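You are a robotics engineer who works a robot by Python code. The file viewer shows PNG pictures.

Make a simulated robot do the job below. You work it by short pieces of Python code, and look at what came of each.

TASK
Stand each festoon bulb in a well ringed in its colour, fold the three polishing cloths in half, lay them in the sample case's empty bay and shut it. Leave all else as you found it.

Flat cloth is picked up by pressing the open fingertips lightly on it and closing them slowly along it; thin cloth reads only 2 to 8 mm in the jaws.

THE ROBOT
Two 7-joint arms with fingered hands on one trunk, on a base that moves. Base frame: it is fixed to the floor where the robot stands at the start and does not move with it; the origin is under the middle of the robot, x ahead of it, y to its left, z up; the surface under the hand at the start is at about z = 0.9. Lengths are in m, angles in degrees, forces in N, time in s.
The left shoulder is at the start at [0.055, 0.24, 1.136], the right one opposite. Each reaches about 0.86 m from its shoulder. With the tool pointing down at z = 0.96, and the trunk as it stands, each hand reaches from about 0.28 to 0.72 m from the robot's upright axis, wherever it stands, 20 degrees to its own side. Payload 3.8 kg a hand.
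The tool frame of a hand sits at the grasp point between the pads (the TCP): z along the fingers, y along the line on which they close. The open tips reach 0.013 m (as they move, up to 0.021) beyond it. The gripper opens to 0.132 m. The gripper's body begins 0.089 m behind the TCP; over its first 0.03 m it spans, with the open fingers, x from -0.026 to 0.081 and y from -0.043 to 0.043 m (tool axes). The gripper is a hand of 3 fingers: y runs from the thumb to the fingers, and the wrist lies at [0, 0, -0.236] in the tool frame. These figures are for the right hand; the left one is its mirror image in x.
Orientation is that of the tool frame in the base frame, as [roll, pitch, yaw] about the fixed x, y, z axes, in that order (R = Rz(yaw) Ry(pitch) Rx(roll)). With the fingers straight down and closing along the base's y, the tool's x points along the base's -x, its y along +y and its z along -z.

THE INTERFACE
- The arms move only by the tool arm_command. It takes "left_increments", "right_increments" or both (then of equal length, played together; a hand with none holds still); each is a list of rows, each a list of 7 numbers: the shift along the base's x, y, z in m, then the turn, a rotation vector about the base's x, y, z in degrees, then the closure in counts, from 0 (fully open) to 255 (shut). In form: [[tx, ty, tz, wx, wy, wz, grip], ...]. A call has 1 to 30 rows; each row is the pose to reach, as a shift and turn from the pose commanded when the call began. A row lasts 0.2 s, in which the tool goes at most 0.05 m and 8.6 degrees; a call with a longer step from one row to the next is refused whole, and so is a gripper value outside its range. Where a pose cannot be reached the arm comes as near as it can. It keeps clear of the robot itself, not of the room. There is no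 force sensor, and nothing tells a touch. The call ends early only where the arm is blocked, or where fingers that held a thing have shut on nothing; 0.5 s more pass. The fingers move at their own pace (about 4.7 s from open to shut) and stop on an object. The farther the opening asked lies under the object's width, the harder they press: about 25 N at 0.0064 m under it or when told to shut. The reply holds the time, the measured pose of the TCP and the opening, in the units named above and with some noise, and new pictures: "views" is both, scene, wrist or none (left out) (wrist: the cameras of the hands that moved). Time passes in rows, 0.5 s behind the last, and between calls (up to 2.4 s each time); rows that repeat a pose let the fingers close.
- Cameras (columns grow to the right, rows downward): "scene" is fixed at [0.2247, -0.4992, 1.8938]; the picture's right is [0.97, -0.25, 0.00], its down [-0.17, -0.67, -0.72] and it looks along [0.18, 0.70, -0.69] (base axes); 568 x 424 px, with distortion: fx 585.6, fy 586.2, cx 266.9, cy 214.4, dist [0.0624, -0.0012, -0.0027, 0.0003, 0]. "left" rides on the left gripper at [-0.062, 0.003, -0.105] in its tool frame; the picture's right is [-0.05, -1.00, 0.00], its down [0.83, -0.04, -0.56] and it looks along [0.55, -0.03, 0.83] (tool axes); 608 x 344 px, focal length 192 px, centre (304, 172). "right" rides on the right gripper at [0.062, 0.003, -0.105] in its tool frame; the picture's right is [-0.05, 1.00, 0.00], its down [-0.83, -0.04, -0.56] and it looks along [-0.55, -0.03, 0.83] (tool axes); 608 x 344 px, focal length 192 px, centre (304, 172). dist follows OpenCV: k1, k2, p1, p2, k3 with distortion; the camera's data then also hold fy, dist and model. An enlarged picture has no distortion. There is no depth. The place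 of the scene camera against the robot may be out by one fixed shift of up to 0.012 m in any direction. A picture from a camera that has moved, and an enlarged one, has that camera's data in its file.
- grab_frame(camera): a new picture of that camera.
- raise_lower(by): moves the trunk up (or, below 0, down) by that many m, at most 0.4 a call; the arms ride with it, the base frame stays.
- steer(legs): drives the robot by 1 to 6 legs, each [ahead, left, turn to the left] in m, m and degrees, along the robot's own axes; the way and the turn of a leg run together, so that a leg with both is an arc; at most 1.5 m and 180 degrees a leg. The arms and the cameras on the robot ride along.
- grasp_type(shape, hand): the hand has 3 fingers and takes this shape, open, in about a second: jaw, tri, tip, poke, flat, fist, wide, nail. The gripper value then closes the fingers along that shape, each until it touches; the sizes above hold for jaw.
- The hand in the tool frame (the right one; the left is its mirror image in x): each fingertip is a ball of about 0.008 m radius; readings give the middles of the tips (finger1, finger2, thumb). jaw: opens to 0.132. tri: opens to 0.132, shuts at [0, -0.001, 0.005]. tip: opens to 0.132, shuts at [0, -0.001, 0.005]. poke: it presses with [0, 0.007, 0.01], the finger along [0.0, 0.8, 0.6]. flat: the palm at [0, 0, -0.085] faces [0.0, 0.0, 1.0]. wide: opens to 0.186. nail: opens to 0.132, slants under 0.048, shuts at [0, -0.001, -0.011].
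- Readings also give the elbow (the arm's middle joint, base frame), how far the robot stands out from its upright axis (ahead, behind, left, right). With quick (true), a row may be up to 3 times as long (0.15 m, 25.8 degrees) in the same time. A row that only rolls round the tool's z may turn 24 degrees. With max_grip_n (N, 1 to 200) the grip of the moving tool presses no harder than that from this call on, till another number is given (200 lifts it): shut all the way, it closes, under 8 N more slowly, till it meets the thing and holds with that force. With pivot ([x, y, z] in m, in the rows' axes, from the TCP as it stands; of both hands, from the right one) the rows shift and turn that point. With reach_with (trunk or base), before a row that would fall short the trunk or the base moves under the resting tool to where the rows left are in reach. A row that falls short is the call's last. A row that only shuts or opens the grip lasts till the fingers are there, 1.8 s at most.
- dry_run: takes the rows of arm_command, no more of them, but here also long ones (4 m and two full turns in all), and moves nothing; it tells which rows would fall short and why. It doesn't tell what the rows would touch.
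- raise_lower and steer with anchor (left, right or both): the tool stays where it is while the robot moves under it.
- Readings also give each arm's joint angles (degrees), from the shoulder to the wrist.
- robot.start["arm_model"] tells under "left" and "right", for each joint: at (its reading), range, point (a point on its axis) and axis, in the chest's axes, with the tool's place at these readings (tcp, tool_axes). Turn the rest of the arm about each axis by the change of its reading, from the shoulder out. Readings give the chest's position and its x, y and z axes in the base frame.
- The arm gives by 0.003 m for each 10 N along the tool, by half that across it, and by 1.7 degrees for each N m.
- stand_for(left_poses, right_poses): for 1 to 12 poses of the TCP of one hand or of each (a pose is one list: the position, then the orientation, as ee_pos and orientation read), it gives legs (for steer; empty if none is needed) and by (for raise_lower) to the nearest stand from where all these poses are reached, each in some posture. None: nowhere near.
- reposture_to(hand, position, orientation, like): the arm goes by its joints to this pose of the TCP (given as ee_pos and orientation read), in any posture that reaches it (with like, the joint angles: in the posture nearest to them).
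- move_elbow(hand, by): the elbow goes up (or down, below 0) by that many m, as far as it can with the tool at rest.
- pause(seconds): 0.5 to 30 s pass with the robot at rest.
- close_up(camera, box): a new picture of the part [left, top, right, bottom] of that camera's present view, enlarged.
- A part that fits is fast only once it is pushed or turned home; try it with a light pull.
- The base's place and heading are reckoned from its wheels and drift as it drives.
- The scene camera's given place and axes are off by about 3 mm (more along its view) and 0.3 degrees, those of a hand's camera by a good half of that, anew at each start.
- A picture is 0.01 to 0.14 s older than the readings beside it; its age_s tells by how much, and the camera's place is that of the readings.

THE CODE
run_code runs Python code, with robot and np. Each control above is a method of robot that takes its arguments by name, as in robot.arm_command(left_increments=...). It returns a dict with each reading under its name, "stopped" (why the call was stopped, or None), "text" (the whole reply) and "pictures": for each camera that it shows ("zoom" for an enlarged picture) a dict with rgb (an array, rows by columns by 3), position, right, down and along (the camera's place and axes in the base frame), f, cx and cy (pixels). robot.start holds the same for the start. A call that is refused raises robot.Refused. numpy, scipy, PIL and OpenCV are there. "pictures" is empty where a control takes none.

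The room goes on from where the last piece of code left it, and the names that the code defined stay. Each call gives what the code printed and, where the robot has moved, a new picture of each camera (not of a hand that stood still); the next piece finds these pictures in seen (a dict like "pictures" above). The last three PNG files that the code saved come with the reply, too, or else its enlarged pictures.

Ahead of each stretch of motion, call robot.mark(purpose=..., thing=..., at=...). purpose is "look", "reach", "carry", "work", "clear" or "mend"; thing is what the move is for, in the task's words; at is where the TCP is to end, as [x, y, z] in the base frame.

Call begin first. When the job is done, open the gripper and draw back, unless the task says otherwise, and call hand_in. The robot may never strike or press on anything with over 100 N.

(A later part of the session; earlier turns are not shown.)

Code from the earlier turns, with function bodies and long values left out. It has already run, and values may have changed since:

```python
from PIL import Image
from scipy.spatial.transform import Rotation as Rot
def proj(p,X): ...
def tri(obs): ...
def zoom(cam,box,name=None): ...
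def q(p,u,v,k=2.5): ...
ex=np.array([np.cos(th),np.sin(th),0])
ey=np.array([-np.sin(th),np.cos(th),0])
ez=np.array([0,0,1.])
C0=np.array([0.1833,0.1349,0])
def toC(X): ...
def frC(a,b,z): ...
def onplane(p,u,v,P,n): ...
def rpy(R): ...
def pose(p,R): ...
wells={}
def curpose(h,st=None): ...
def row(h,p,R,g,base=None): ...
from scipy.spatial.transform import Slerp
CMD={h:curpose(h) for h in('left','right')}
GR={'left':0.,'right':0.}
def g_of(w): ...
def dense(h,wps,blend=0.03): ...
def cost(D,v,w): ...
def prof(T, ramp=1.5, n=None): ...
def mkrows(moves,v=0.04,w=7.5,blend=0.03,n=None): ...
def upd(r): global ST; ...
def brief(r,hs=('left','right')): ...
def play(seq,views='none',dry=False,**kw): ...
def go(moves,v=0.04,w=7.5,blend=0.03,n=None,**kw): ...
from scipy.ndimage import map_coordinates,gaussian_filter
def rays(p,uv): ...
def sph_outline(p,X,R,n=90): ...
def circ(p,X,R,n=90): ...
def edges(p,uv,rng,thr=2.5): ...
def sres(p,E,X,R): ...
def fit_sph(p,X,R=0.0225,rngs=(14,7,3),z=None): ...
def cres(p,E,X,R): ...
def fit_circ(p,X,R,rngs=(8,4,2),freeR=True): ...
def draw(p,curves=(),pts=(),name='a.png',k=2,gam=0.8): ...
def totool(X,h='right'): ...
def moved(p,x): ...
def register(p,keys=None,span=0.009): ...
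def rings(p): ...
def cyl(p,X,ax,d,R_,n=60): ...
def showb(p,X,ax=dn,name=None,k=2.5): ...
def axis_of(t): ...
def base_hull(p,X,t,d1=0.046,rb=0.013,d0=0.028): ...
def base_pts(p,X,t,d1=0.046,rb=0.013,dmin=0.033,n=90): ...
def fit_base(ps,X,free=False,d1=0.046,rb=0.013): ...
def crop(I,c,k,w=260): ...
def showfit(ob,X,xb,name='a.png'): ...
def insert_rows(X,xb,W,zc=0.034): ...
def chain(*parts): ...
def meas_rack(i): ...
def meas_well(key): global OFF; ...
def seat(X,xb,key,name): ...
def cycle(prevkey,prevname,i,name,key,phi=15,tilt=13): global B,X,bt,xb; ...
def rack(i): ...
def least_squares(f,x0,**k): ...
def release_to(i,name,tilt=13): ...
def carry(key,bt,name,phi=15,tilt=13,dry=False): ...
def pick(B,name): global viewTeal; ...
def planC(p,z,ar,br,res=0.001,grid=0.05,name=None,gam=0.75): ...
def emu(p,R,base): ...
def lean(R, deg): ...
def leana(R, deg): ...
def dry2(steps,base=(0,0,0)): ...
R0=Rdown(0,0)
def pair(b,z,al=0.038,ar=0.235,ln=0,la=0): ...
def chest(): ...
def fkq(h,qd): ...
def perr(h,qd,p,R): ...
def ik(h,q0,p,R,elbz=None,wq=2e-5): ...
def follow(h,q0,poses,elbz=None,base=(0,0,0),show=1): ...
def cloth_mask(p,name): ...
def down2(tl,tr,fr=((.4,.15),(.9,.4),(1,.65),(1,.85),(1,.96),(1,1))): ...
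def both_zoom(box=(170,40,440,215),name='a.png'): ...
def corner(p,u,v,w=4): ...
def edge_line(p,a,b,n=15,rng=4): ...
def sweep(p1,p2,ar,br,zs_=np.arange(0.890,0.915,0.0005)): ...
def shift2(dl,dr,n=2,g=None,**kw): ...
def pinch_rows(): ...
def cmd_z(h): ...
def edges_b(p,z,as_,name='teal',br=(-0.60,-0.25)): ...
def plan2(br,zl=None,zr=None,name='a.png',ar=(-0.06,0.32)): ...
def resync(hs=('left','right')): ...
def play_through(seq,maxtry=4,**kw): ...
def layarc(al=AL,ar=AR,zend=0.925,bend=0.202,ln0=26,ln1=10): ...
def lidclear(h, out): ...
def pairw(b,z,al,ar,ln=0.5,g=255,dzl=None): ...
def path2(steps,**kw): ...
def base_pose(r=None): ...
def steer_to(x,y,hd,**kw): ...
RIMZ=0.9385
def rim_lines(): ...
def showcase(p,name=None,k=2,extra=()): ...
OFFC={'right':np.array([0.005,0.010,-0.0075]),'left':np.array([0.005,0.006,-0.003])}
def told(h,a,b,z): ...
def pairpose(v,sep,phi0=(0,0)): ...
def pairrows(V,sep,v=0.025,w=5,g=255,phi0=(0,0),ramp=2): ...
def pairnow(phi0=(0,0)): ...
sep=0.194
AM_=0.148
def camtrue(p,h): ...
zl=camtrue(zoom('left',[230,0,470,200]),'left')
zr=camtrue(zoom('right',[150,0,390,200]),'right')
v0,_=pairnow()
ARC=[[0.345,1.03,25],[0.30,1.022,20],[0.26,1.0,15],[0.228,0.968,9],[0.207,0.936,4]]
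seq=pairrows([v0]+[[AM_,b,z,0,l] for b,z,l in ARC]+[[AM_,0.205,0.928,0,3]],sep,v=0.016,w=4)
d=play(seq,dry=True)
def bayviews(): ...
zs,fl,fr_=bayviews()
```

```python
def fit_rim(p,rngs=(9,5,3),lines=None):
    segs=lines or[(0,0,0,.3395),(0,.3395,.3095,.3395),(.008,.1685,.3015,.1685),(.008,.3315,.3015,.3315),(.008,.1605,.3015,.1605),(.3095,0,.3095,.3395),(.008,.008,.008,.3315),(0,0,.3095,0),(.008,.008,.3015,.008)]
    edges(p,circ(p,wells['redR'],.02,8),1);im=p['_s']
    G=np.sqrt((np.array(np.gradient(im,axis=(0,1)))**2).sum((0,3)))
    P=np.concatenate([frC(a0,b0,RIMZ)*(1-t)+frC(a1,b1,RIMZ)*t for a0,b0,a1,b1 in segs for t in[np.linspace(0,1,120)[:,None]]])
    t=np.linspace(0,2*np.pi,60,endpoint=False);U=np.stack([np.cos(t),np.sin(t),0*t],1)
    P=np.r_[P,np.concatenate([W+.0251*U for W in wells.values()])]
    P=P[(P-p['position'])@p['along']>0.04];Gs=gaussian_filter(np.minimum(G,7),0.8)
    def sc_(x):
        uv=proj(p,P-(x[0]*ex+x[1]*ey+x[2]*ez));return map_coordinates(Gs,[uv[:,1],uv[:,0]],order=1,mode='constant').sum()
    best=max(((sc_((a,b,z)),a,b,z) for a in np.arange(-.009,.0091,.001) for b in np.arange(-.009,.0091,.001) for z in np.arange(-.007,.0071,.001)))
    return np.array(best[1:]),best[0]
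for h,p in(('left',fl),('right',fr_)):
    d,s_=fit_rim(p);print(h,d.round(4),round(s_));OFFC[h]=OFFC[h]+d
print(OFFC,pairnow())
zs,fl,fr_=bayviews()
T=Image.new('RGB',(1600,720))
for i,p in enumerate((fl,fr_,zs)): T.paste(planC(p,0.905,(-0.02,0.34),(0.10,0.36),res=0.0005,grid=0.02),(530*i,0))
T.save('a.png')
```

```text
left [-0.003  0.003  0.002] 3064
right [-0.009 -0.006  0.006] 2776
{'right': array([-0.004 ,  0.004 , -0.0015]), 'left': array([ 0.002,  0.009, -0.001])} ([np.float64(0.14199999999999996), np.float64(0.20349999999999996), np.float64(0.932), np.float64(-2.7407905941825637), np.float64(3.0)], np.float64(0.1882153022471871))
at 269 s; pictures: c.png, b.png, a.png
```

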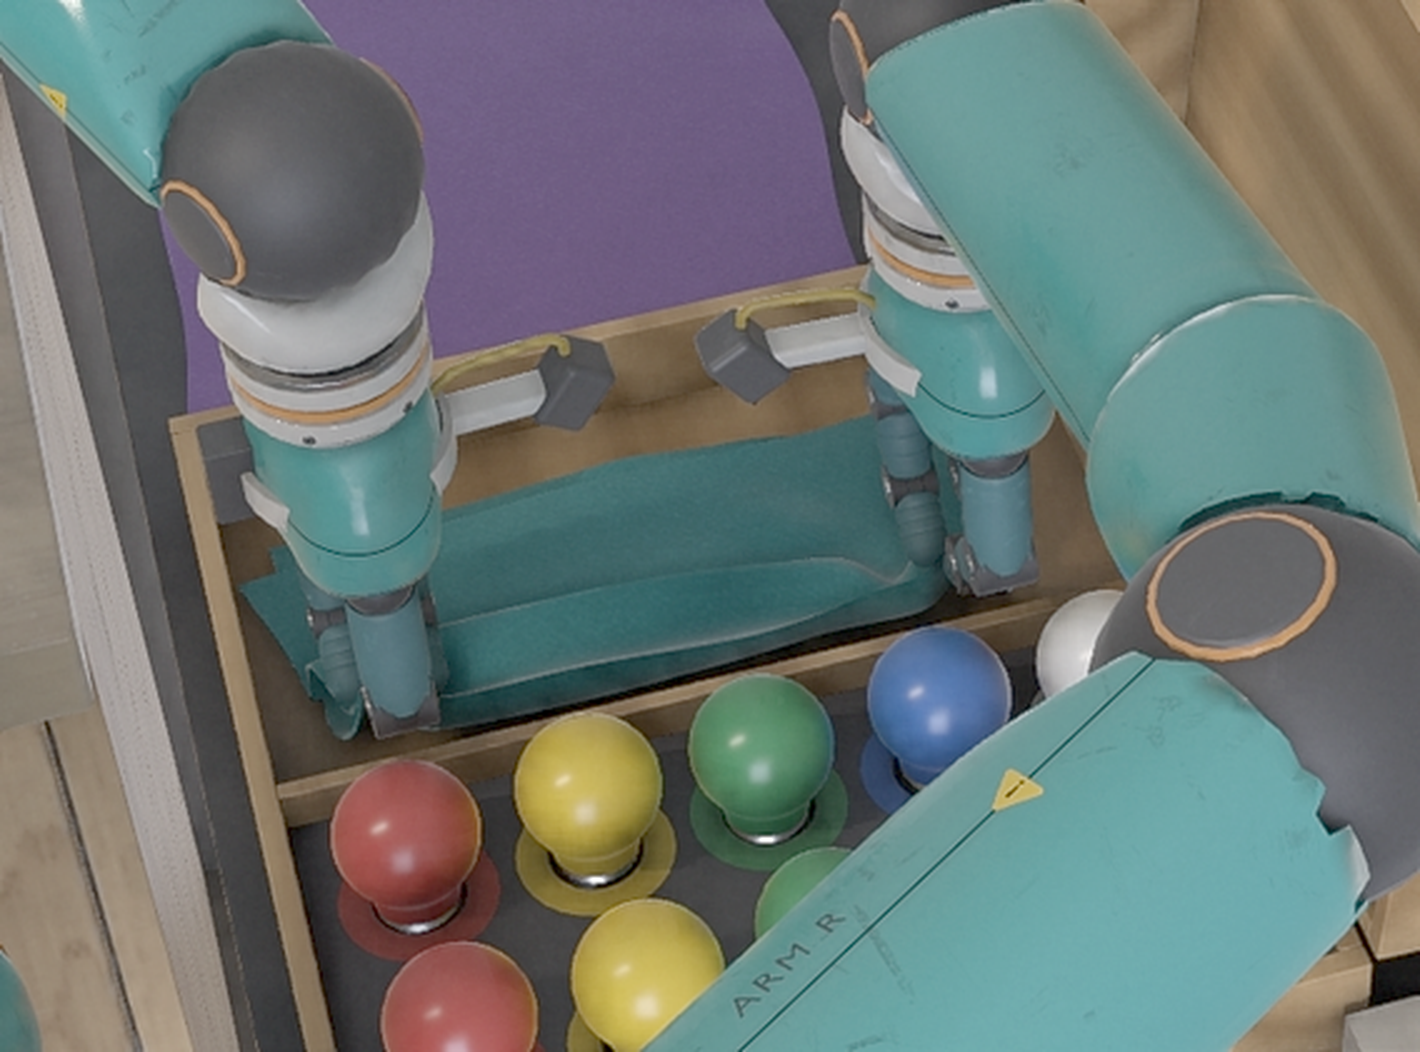

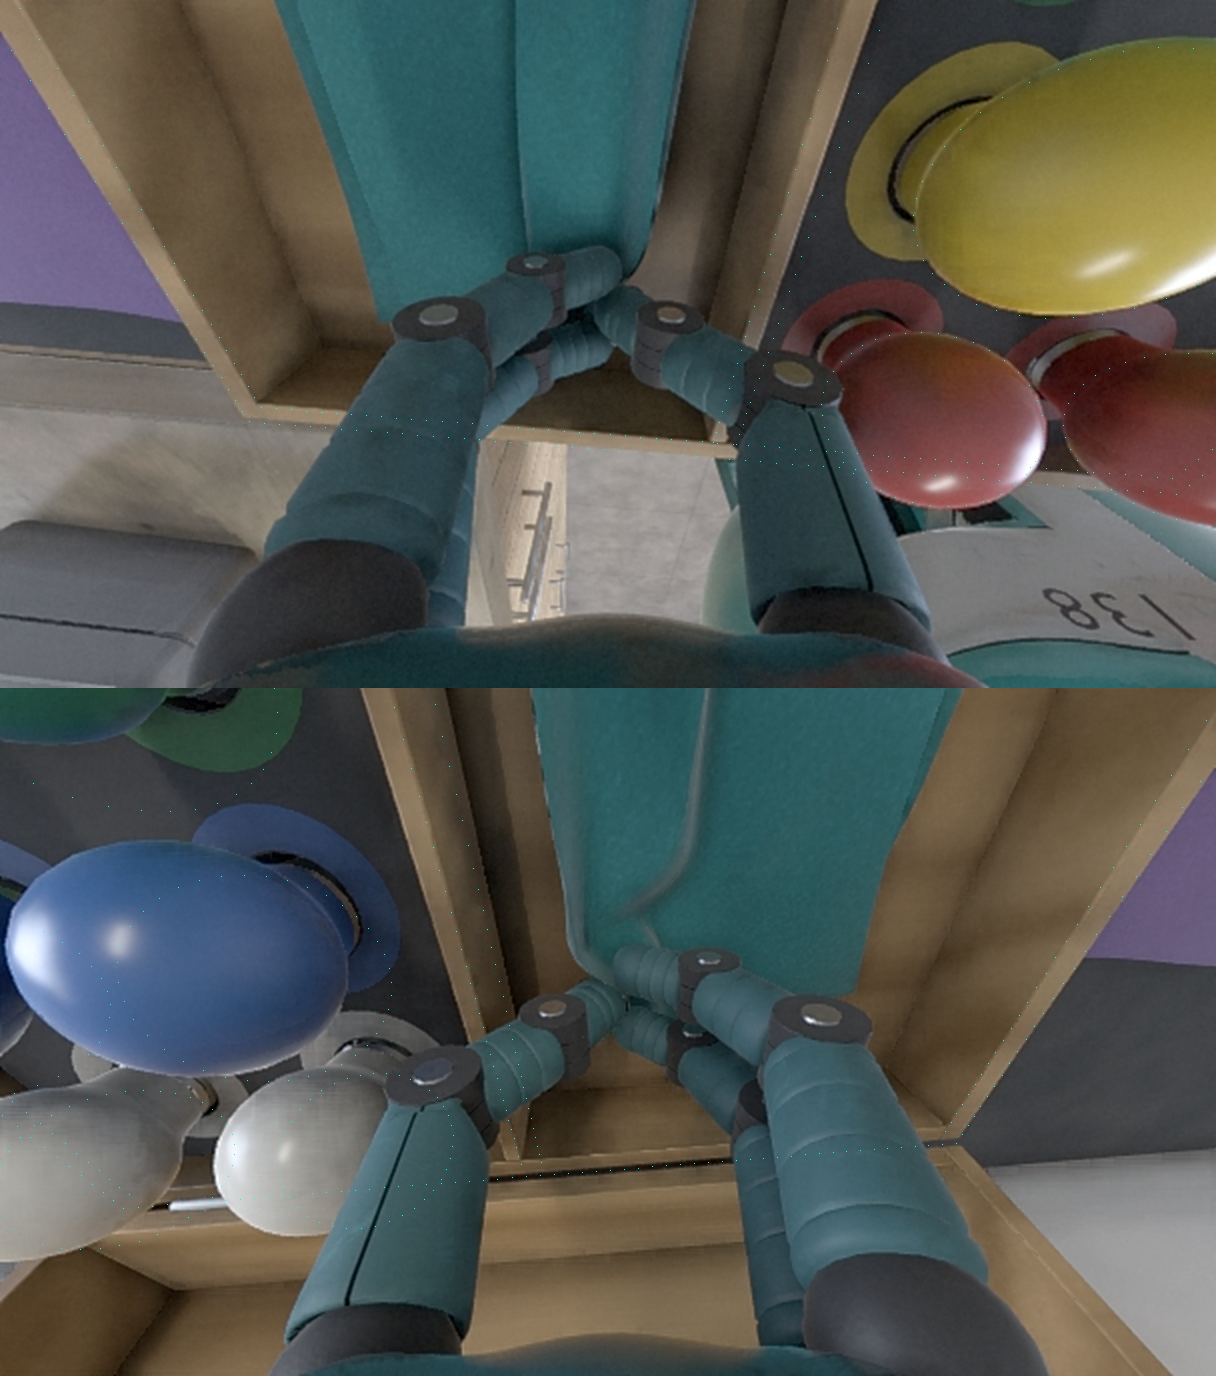

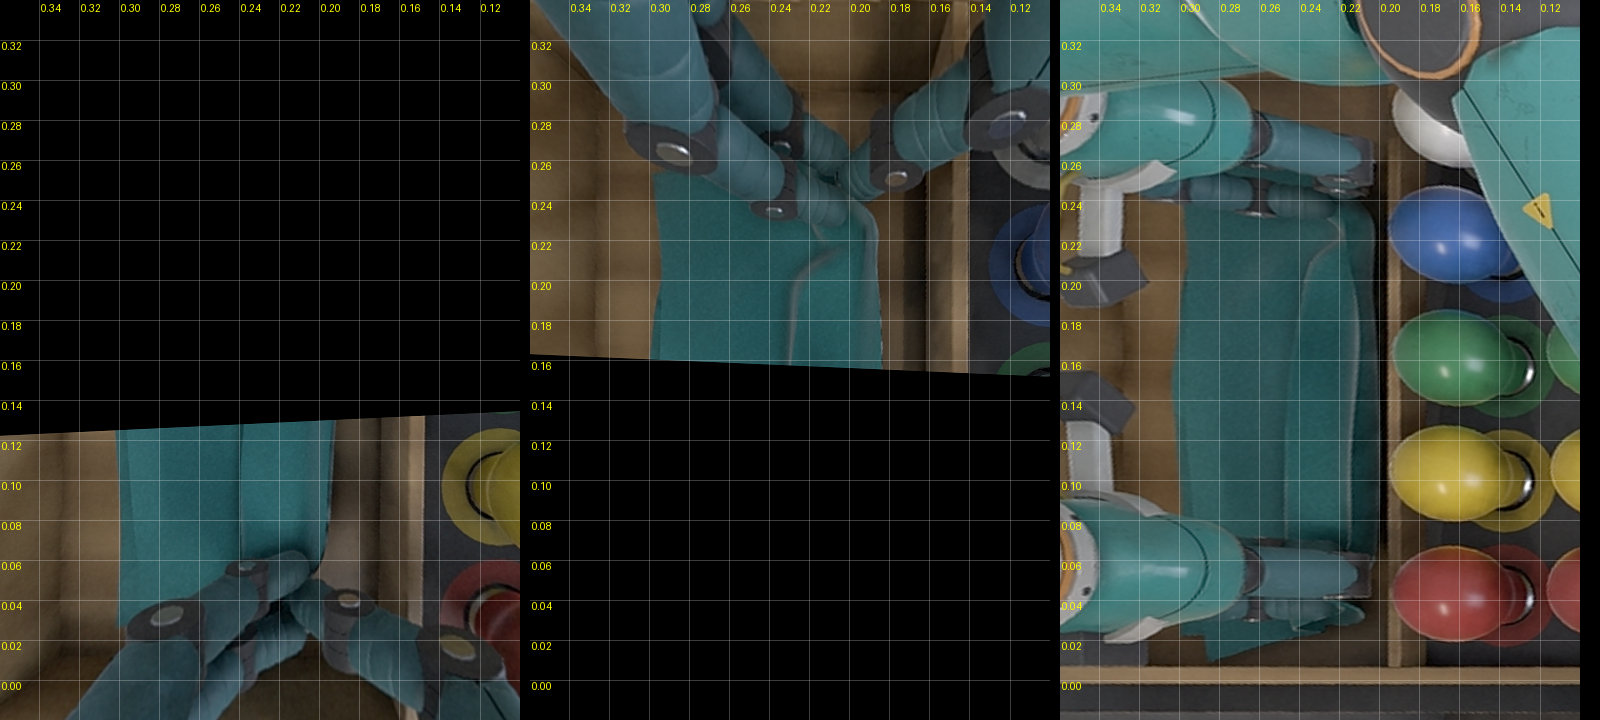

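```python
OFFC['right']=np.array([0.004,0.012,-0.006])
def pull_release(db=-0.012,dz=0.0,ln=-8):
    seq={}
    for h in('left','right'):
        p0,Rs=CMD[h];R1=lean(R0,ln);sl=Slerp([0,1],Rot.from_matrix([Rs,R1]));g=g_of(0.022)
        L=[(p0+(ey*db+ez*dz)*f,sl(f).as_matrix(),255) for f in(.2,.5,.8,1)];p1=L[-1][0]
        seq[h]=L
    r=play_through(seq,maxtry=1)
    robot.mark(purpose='clear',thing='polishing cloth',at=(CMD['right'][0]+[0,0,.07]).tolist())
    seq={}
    for h in('left','right'):
        p1,R1=CMD[h];sl=Slerp([0,1],Rot.from_matrix([R1,lean(R0,0.5)]))
        seq[h]=[(p1+ey*a+ez*b,sl(f).as_matrix(),g) for a,b,f in((.002,0,0),(.005,.001,0),(.008,.003,0),(.009,.008,0),(.010,.02,.2),(.010,.04,.5),(.010,.06,.85),(.010,.07,1))]
    return play_through(seq)
r=pull_release()
zs,fl,fr_=bayviews()
def bayplan(ps):
    T=Image.new('RGB',(530*len(ps),720))
    for i,p in enumerate(ps): T.paste(planC(p,0.905,(-0.02,0.34),(0.10,0.36),res=0.0005,grid=0.02),(530*i,0))
    T.save('a.png')
bayplan((fl,fr_,zs))
```

```text
left t 272.4 [0.2179 0.3247 0.931 ] err mm [0.  0.4 0. ] deg 0.3 w 0.0 q [117.2, 62.7, -92.7, 124.4, -75.4, 66.7, -37.3] elb [0.0111, 0.5611, 1.2451]
right t 272.4 [0.4112 0.3322 0.9356] err mm [-0.6  0.1  0.1] deg 0.1 w 0.0 q [117.7, 28.5, -91.2, 66.4, 106.9, -88.5, -0.3] elb [0.3979, 0.069, 1.2101]
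left t 274.6 [0.2173 0.3345 1.0006] err mm [ 0.   0.2 -0.4] deg 0.3 w 0.0218 q [127.3, 62.0, -90.4, 122.9, -69.2, 77.5, -35.5] elb [0.01, 0.5432, 1.291]
right t 274.6 [0.4105 0.3416 1.0058] err mm [-0.6 -0.5  0.3] deg 0.3 w 0.0224 q [122.3, 34.7, -87.0, 71.5, 109.1, -86.9, 0.7] elb [0.4049, 0.0419, 1.2469]
at 275 s; pictures: scene, right, left, c.png, b.png, a.png
```

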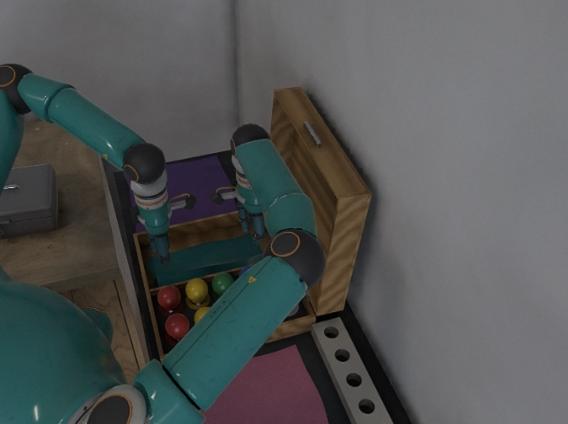

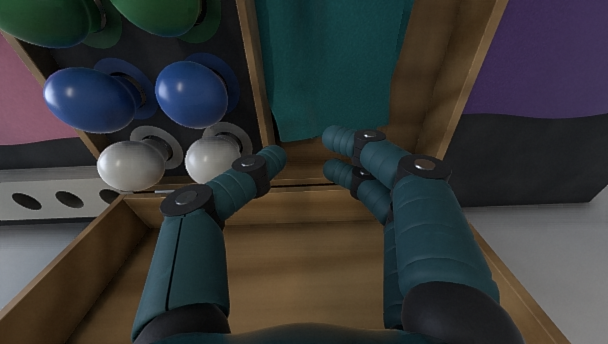

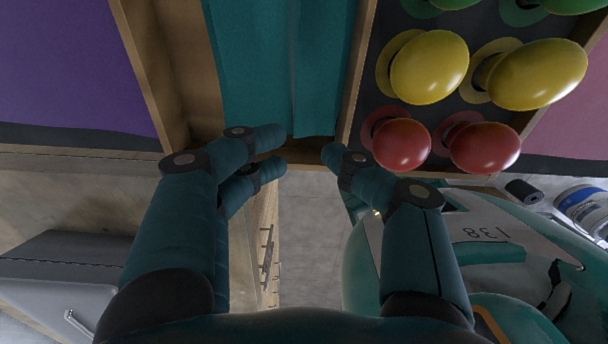

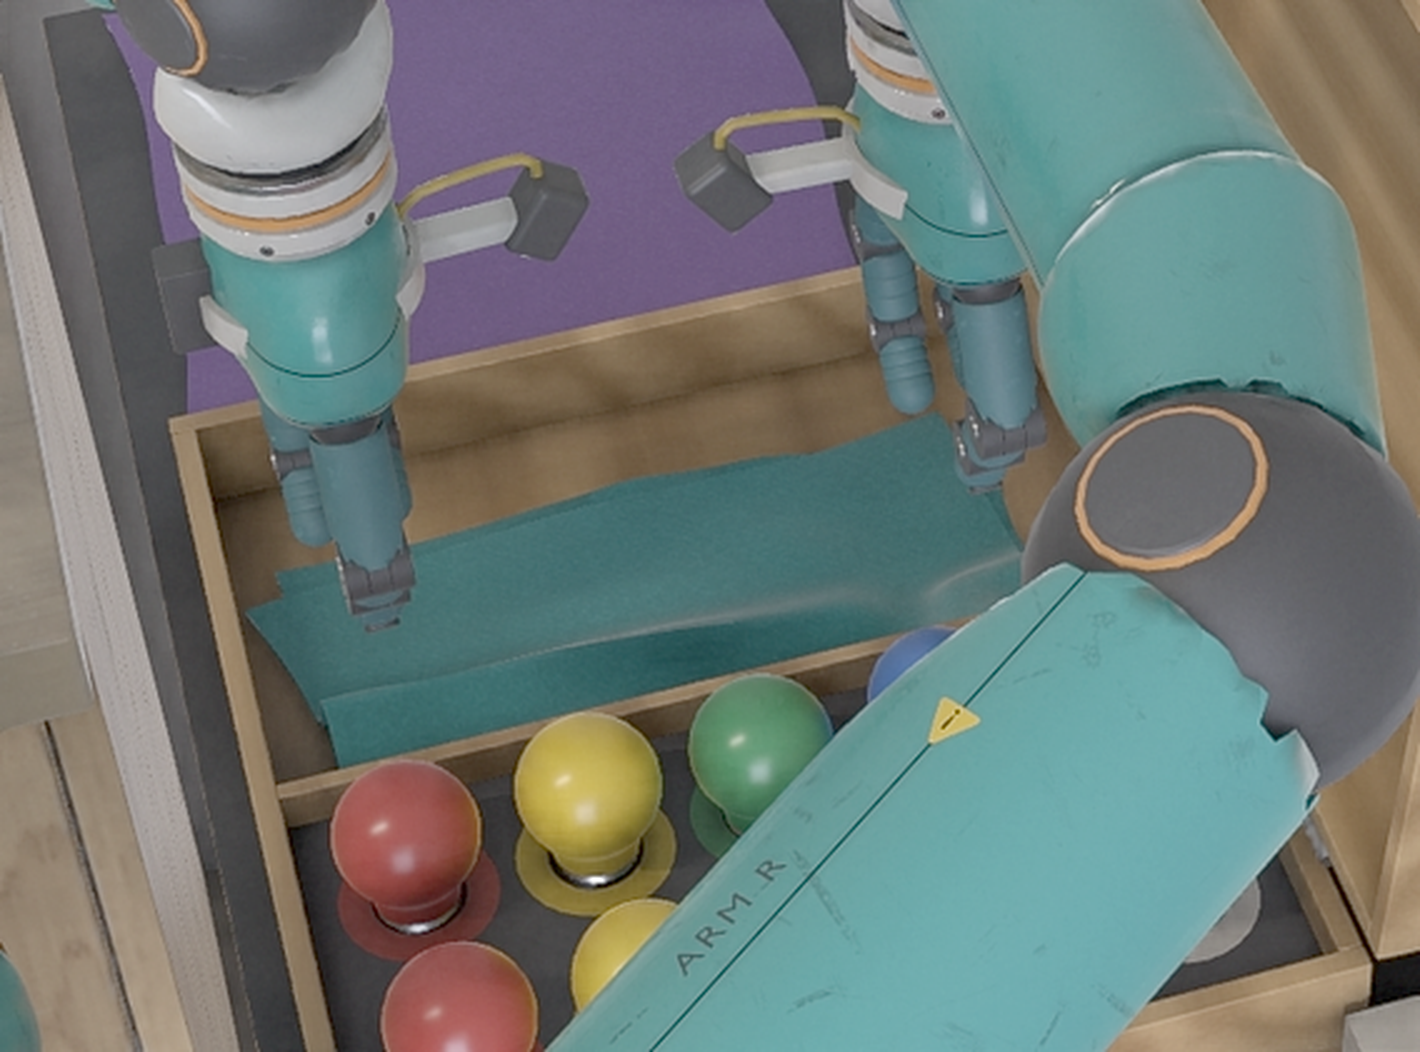

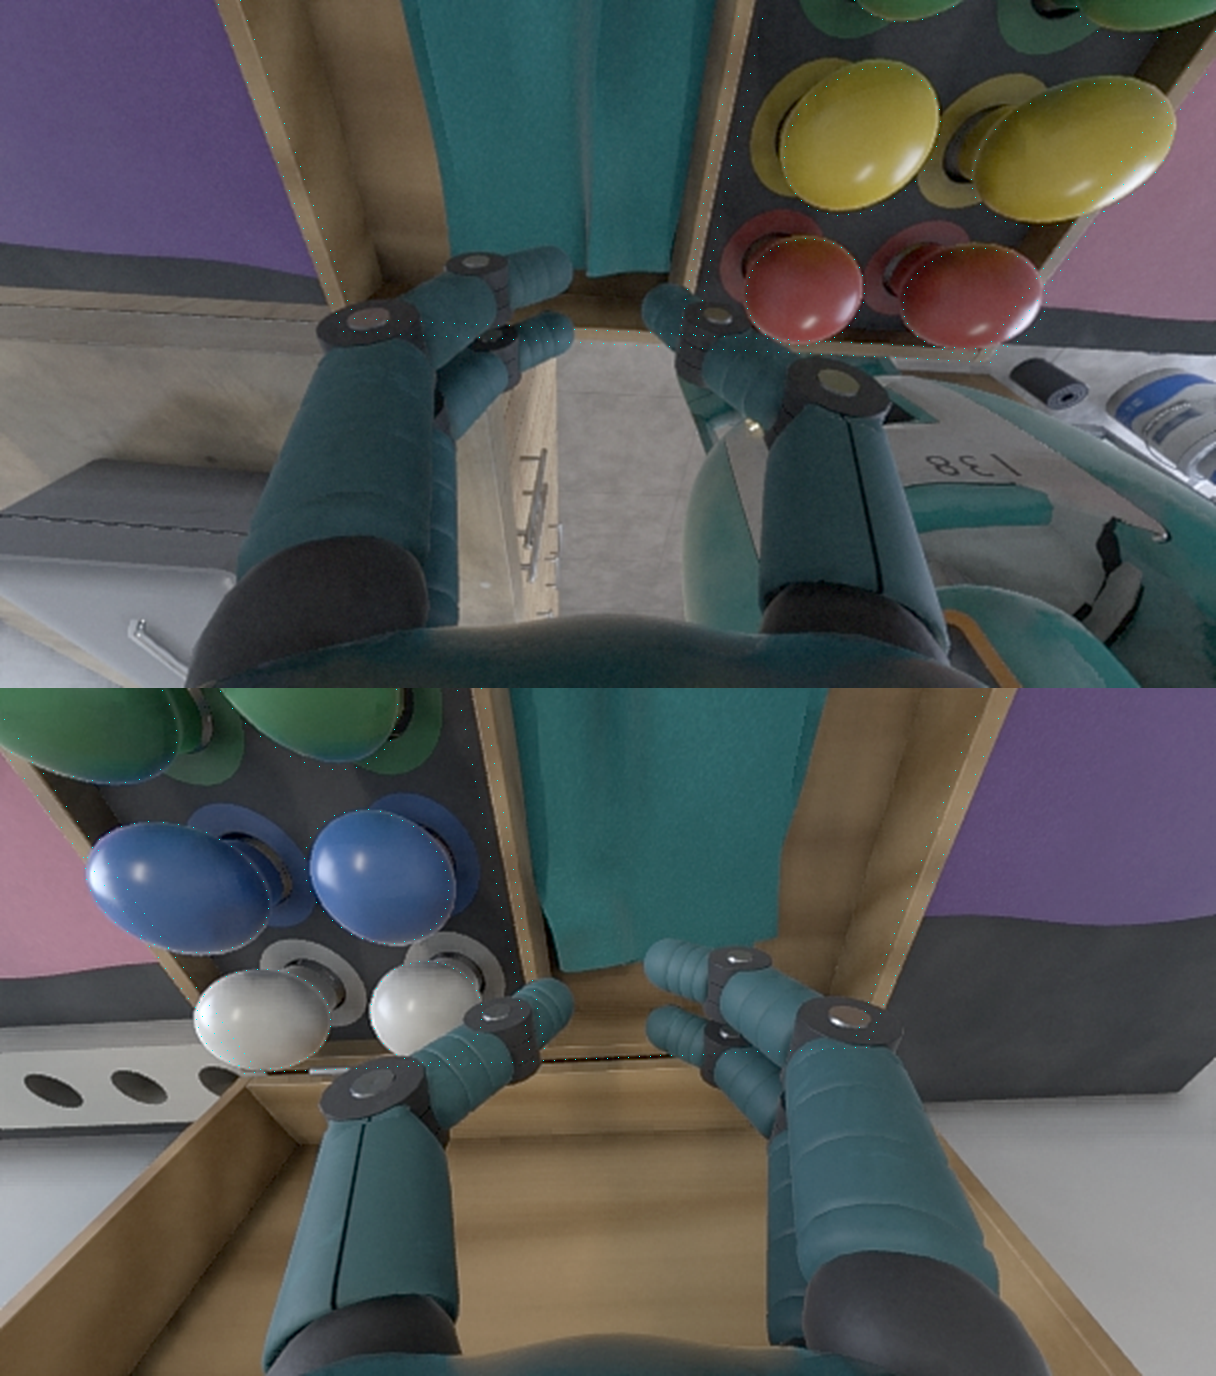

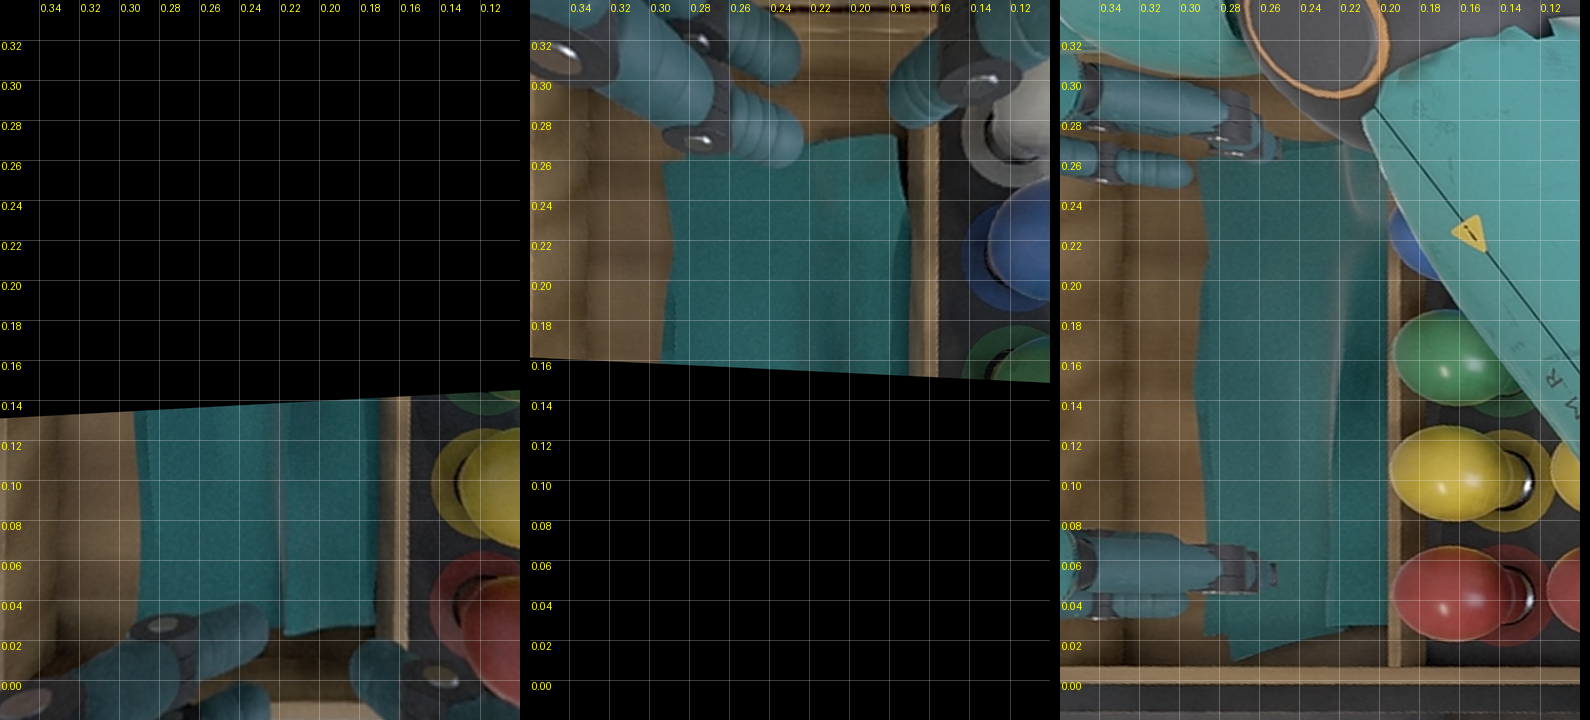

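```python
G44=g_of(0.045);Rp=lean(R0,0.7)
def both(b,z,g,al=0.036,ar=0.233,R=None): R=Rp if R is None else R;return {'left':(told('left',al,b,z),R,g),'right':(told('right',ar,b,z),R,g)}
seq=path2([both(0.19,1.03,G44,0.048,0.24),both(-0.04,1.03,G44,0.042,0.236),both(-0.142,0.965,G44)],v=0.04,blend=0.04)
d=play(seq,dry=True)
if 'every row' in d['text']:
    robot.mark(purpose='reach',thing='pink polishing cloth',at=told('right',0.233,-0.142,0.91).tolist())
    r=play_through(seq,maxtry=1)
    fl,fr_=plan2((-0.32,0.03),0.8985,0.903)
    print(np.array(edges_b(fl,0.8985,(0.02,0.04,0.06,0.09),'pink',(-0.32,0.03))).tolist(),np.array(edges_b(fr_,0.903,(0.17,0.2,0.22,0.235),'pink',(-0.32,0.03))).tolist())
    print(toC(CMD['left'][0]),toC(CMD['right'][0]))
    zs=zoom('scene',[110,170,320,330]);draw(zs,name='c.png',k=2.5,gam=.6)
```

```text
15 rows: every row is in reach
left fingertips at the last pose, as now bent (base frame): [[0.237, 0.007, 0.961], [0.213, 0.004, 0.961], [0.228, -0.034, 0.962]]
right fingertips at the last pose, as now bent (base frame): [[0.408, 0.013, 0.965], [0.432, 0.015, 0.966], [0.423, -0.025, 0.967]]
left t 278.1 [ 0.2262 -0.0138  0.9657] err mm [-0.2 -0.  -0.3] deg 0.2 w 0.0438 q [143.7, 4.0, -85.0, 97.3, -62.8, 68.0, -2.4] elb [0.1711, 0.2589, 1.304]
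right t 278.1 [ 0.4214 -0.0054  0.971 ] err mm [ 0.2 -0.5  0. ] deg 0.2 w 0.0447 q [111.2, 98.9, -86.8, 131.9, 104.2, -80.6, -5.2] elb [0.383, -0.3032, 1.2452]
[[0.02, -0.2714, -0.0236], [0.04, -0.272, -0.0258], [0.06, -0.2738, -0.0276], [0.09, -0.2778, -0.0286]] [[0.17, -0.2842, -0.0346], [0.2, -0.2816, -0.0352], [0.22, -0.2812, -0.035], [0.235, -0.2806, -0.0338]]
[ 0.034 -0.151  0.966] [ 0.229 -0.154  0.971]
at 278 s; pictures: scene, right, left, a.png, c.png
```

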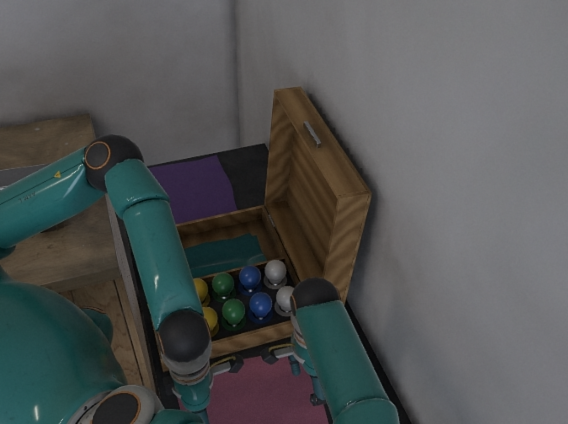

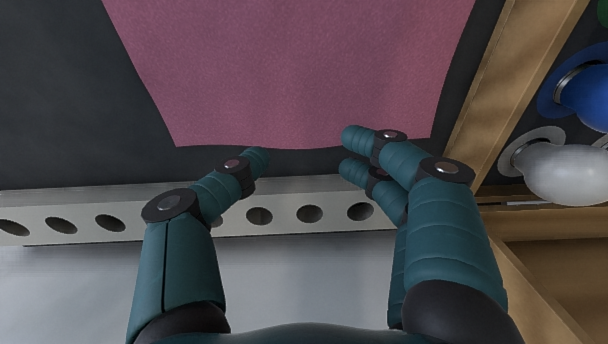

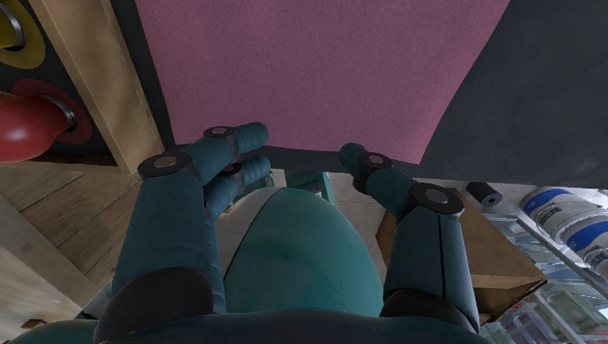

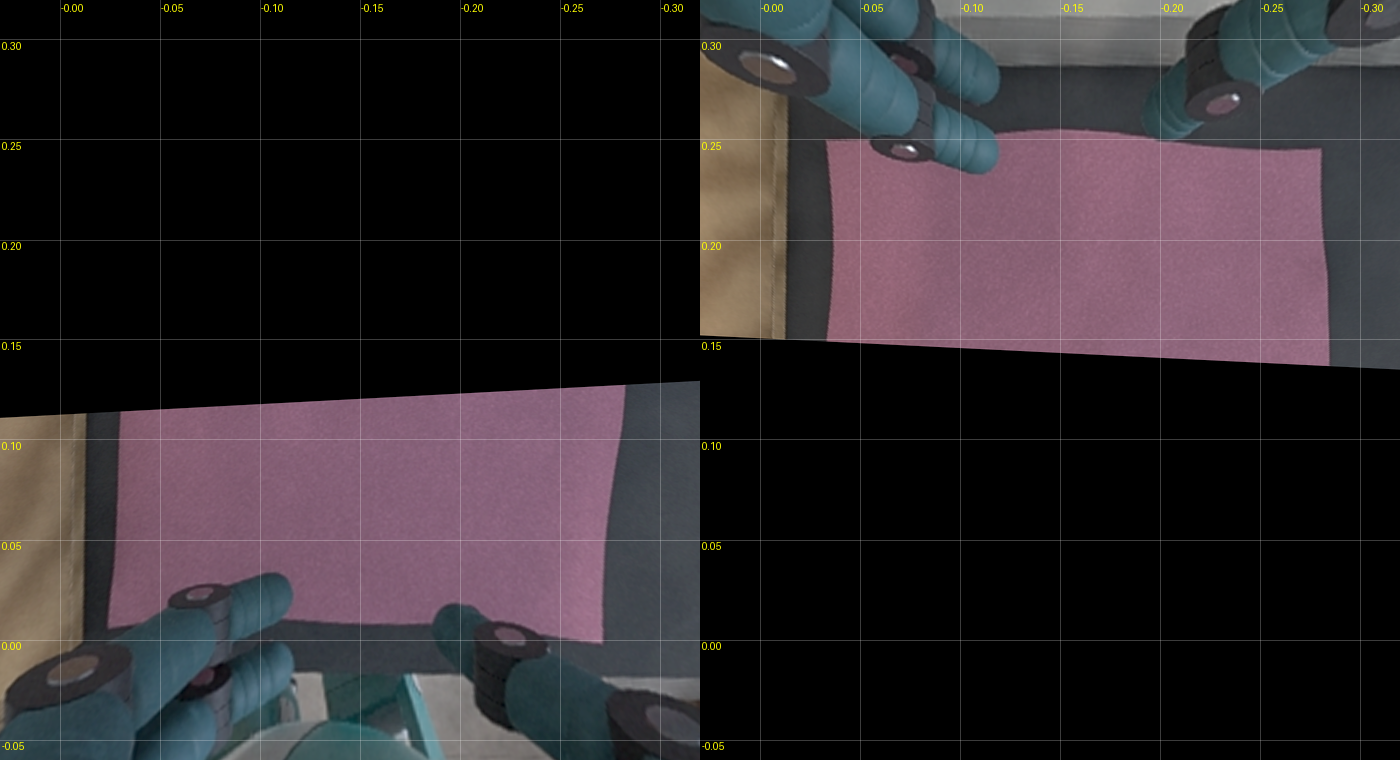

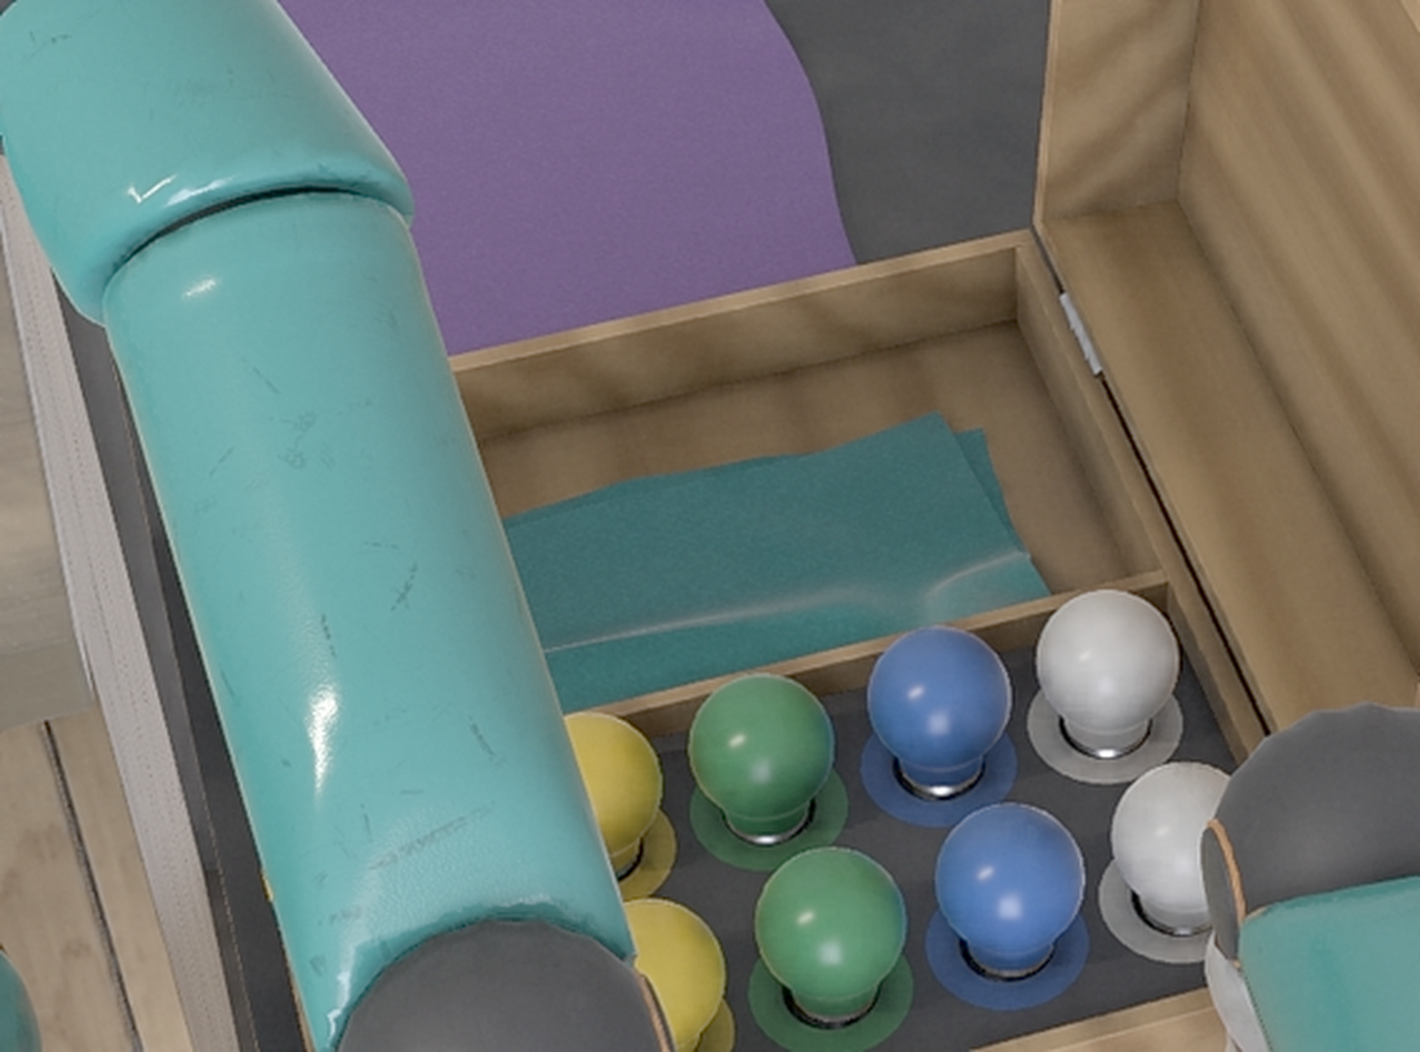

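```python
tl,tr=frC(0.034,-0.1485,0.9104),frC(0.229,-0.1575,0.9150)
robot.mark(purpose='reach',thing='pink polishing cloth',at=tr.tolist())
r=play_through(down2(tl,tr,((.5,.2),(1,.5),(1,.78),(1,.94),(1,1))),maxtry=1);print(r['left_fingertips'],r['right_fingertips'])
```

```text
left t 279.3 [ 0.2265 -0.0117  0.9117] err mm [ 0.3 -0.4  1.3] deg 0.3 w 0.044 q [140.1, 0.6, -90.3, 98.2, -67.9, 62.6, -0.1] elb [0.1819, 0.2528, 1.2769]
right t 279.3 [ 0.4215 -0.0082  0.9153] err mm [0.1 0.2 0.3] deg 0.2 w 0.0449 q [108.0, 97.0, -94.6, 133.1, 95.9, -72.5, -3.4] elb [0.392, -0.2971, 1.2351]
[[-0.0115, 0.0298, 0.0049], [0.0123, 0.0309, 0.0047], [0.0002, -0.0308, 0.0042]] [[0.0119, 0.0302, 0.0051], [-0.0117, 0.0303, 0.0053], [0.0001, -0.0312, 0.0041]]
at 279 s; pictures: scene, right, left
```

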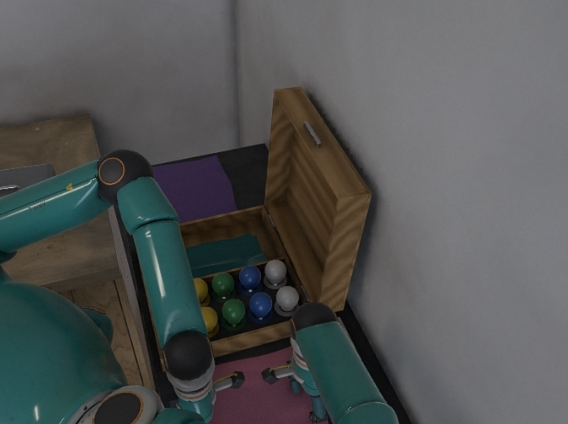

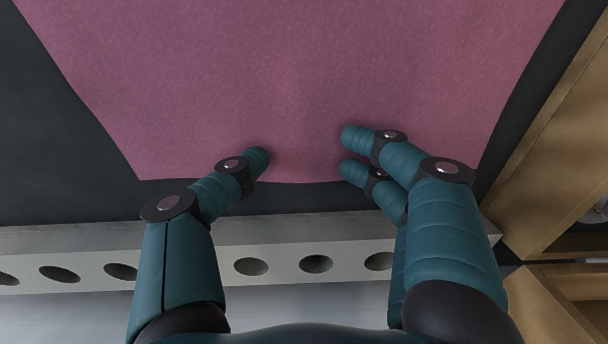

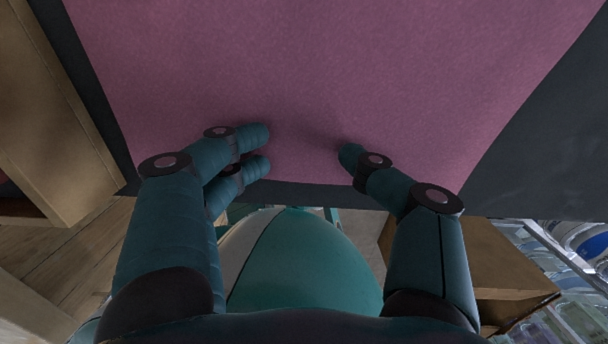

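```python
def even_press(target=0.0011):
    for k in range(3):
        e={h:(curpose(h)[0]-CMD[h][0])[2] for h in('left','right')}
        d={h:(0 if abs(e[h]-target)<0.0005 else (e[h]-target if e[h]>0.0005 else -0.0011)) for h in e}
        if not any(d.values()): return
        play_through({h:[(CMD[h][0]+[0,0,d[h]],CMD[h][1],GR[h])] for h in d if d[h]},maxtry=1)
def shut2(n=10,sink=0.00012):
    return play_through({h:[(CMD[h][0]+[0,0,-sink*i],CMD[h][1],255) for i in range(1,n+1)] for h in('left','right')},maxtry=3,max_grip_n=200)
even_press()
robot.mark(purpose='work',thing='pink polishing cloth',at=CMD['right'][0].tolist())
r=shut2();print(r['left_fingertips'],r['right_fingertips'])
zz=both_zoom((170,70,440,223),name='b.png');fl,fr_=plan2((-0.32,0.03),0.8985,0.903)
print(np.array(edges_b(fl,0.8985,(0.06,0.09),'pink',(-0.32,0.03))).tolist(),np.array(edges_b(fr_,0.903,(0.17,0.2),'pink',(-0.32,0.03))).tolist())
```

```text
right t 279.6 [ 0.4216 -0.0082  0.9151] err mm [0.2 0.2 1.2] deg 0.2 w 0.0449 q [108.0, 97.0, -94.6, 133.1, 95.9, -72.5, -3.4] elb [0.392, -0.2971, 1.2351]
left t 283.9 [ 0.2279 -0.0114  0.9125] err mm [ 1.7 -0.1  3.3] deg 0.4 w 0.007 q [140.2, 0.6, -90.2, 98.0, -68.0, 62.7, -0.1] elb [0.182, 0.252, 1.277]
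right t 283.9 [ 0.421  -0.0084  0.9137] err mm [-0.4  0.   1. ] deg 0.2 w 0.007 q [107.7, 96.9, -94.7, 133.1, 95.7, -72.2, -3.3] elb [0.392, -0.2971, 1.2351]
[[-0.0124, -0.002, 0.0025], [0.0119, 0.0056, 0.002], [-0.0001, -0.0108, 0.0027]] [[0.0123, 0.0031, 0.0017], [-0.0122, -0.0016, 0.0051], [0.0, -0.0127, 0.0024]]
[[0.06, -0.2514, -0.0578], [0.09, -0.2596, -0.0574]] [[0.17, -0.2686, -0.0602], [0.2, -0.2668, -0.0616]]
at 284 s; pictures: scene, right, left, b.png, a.png
```

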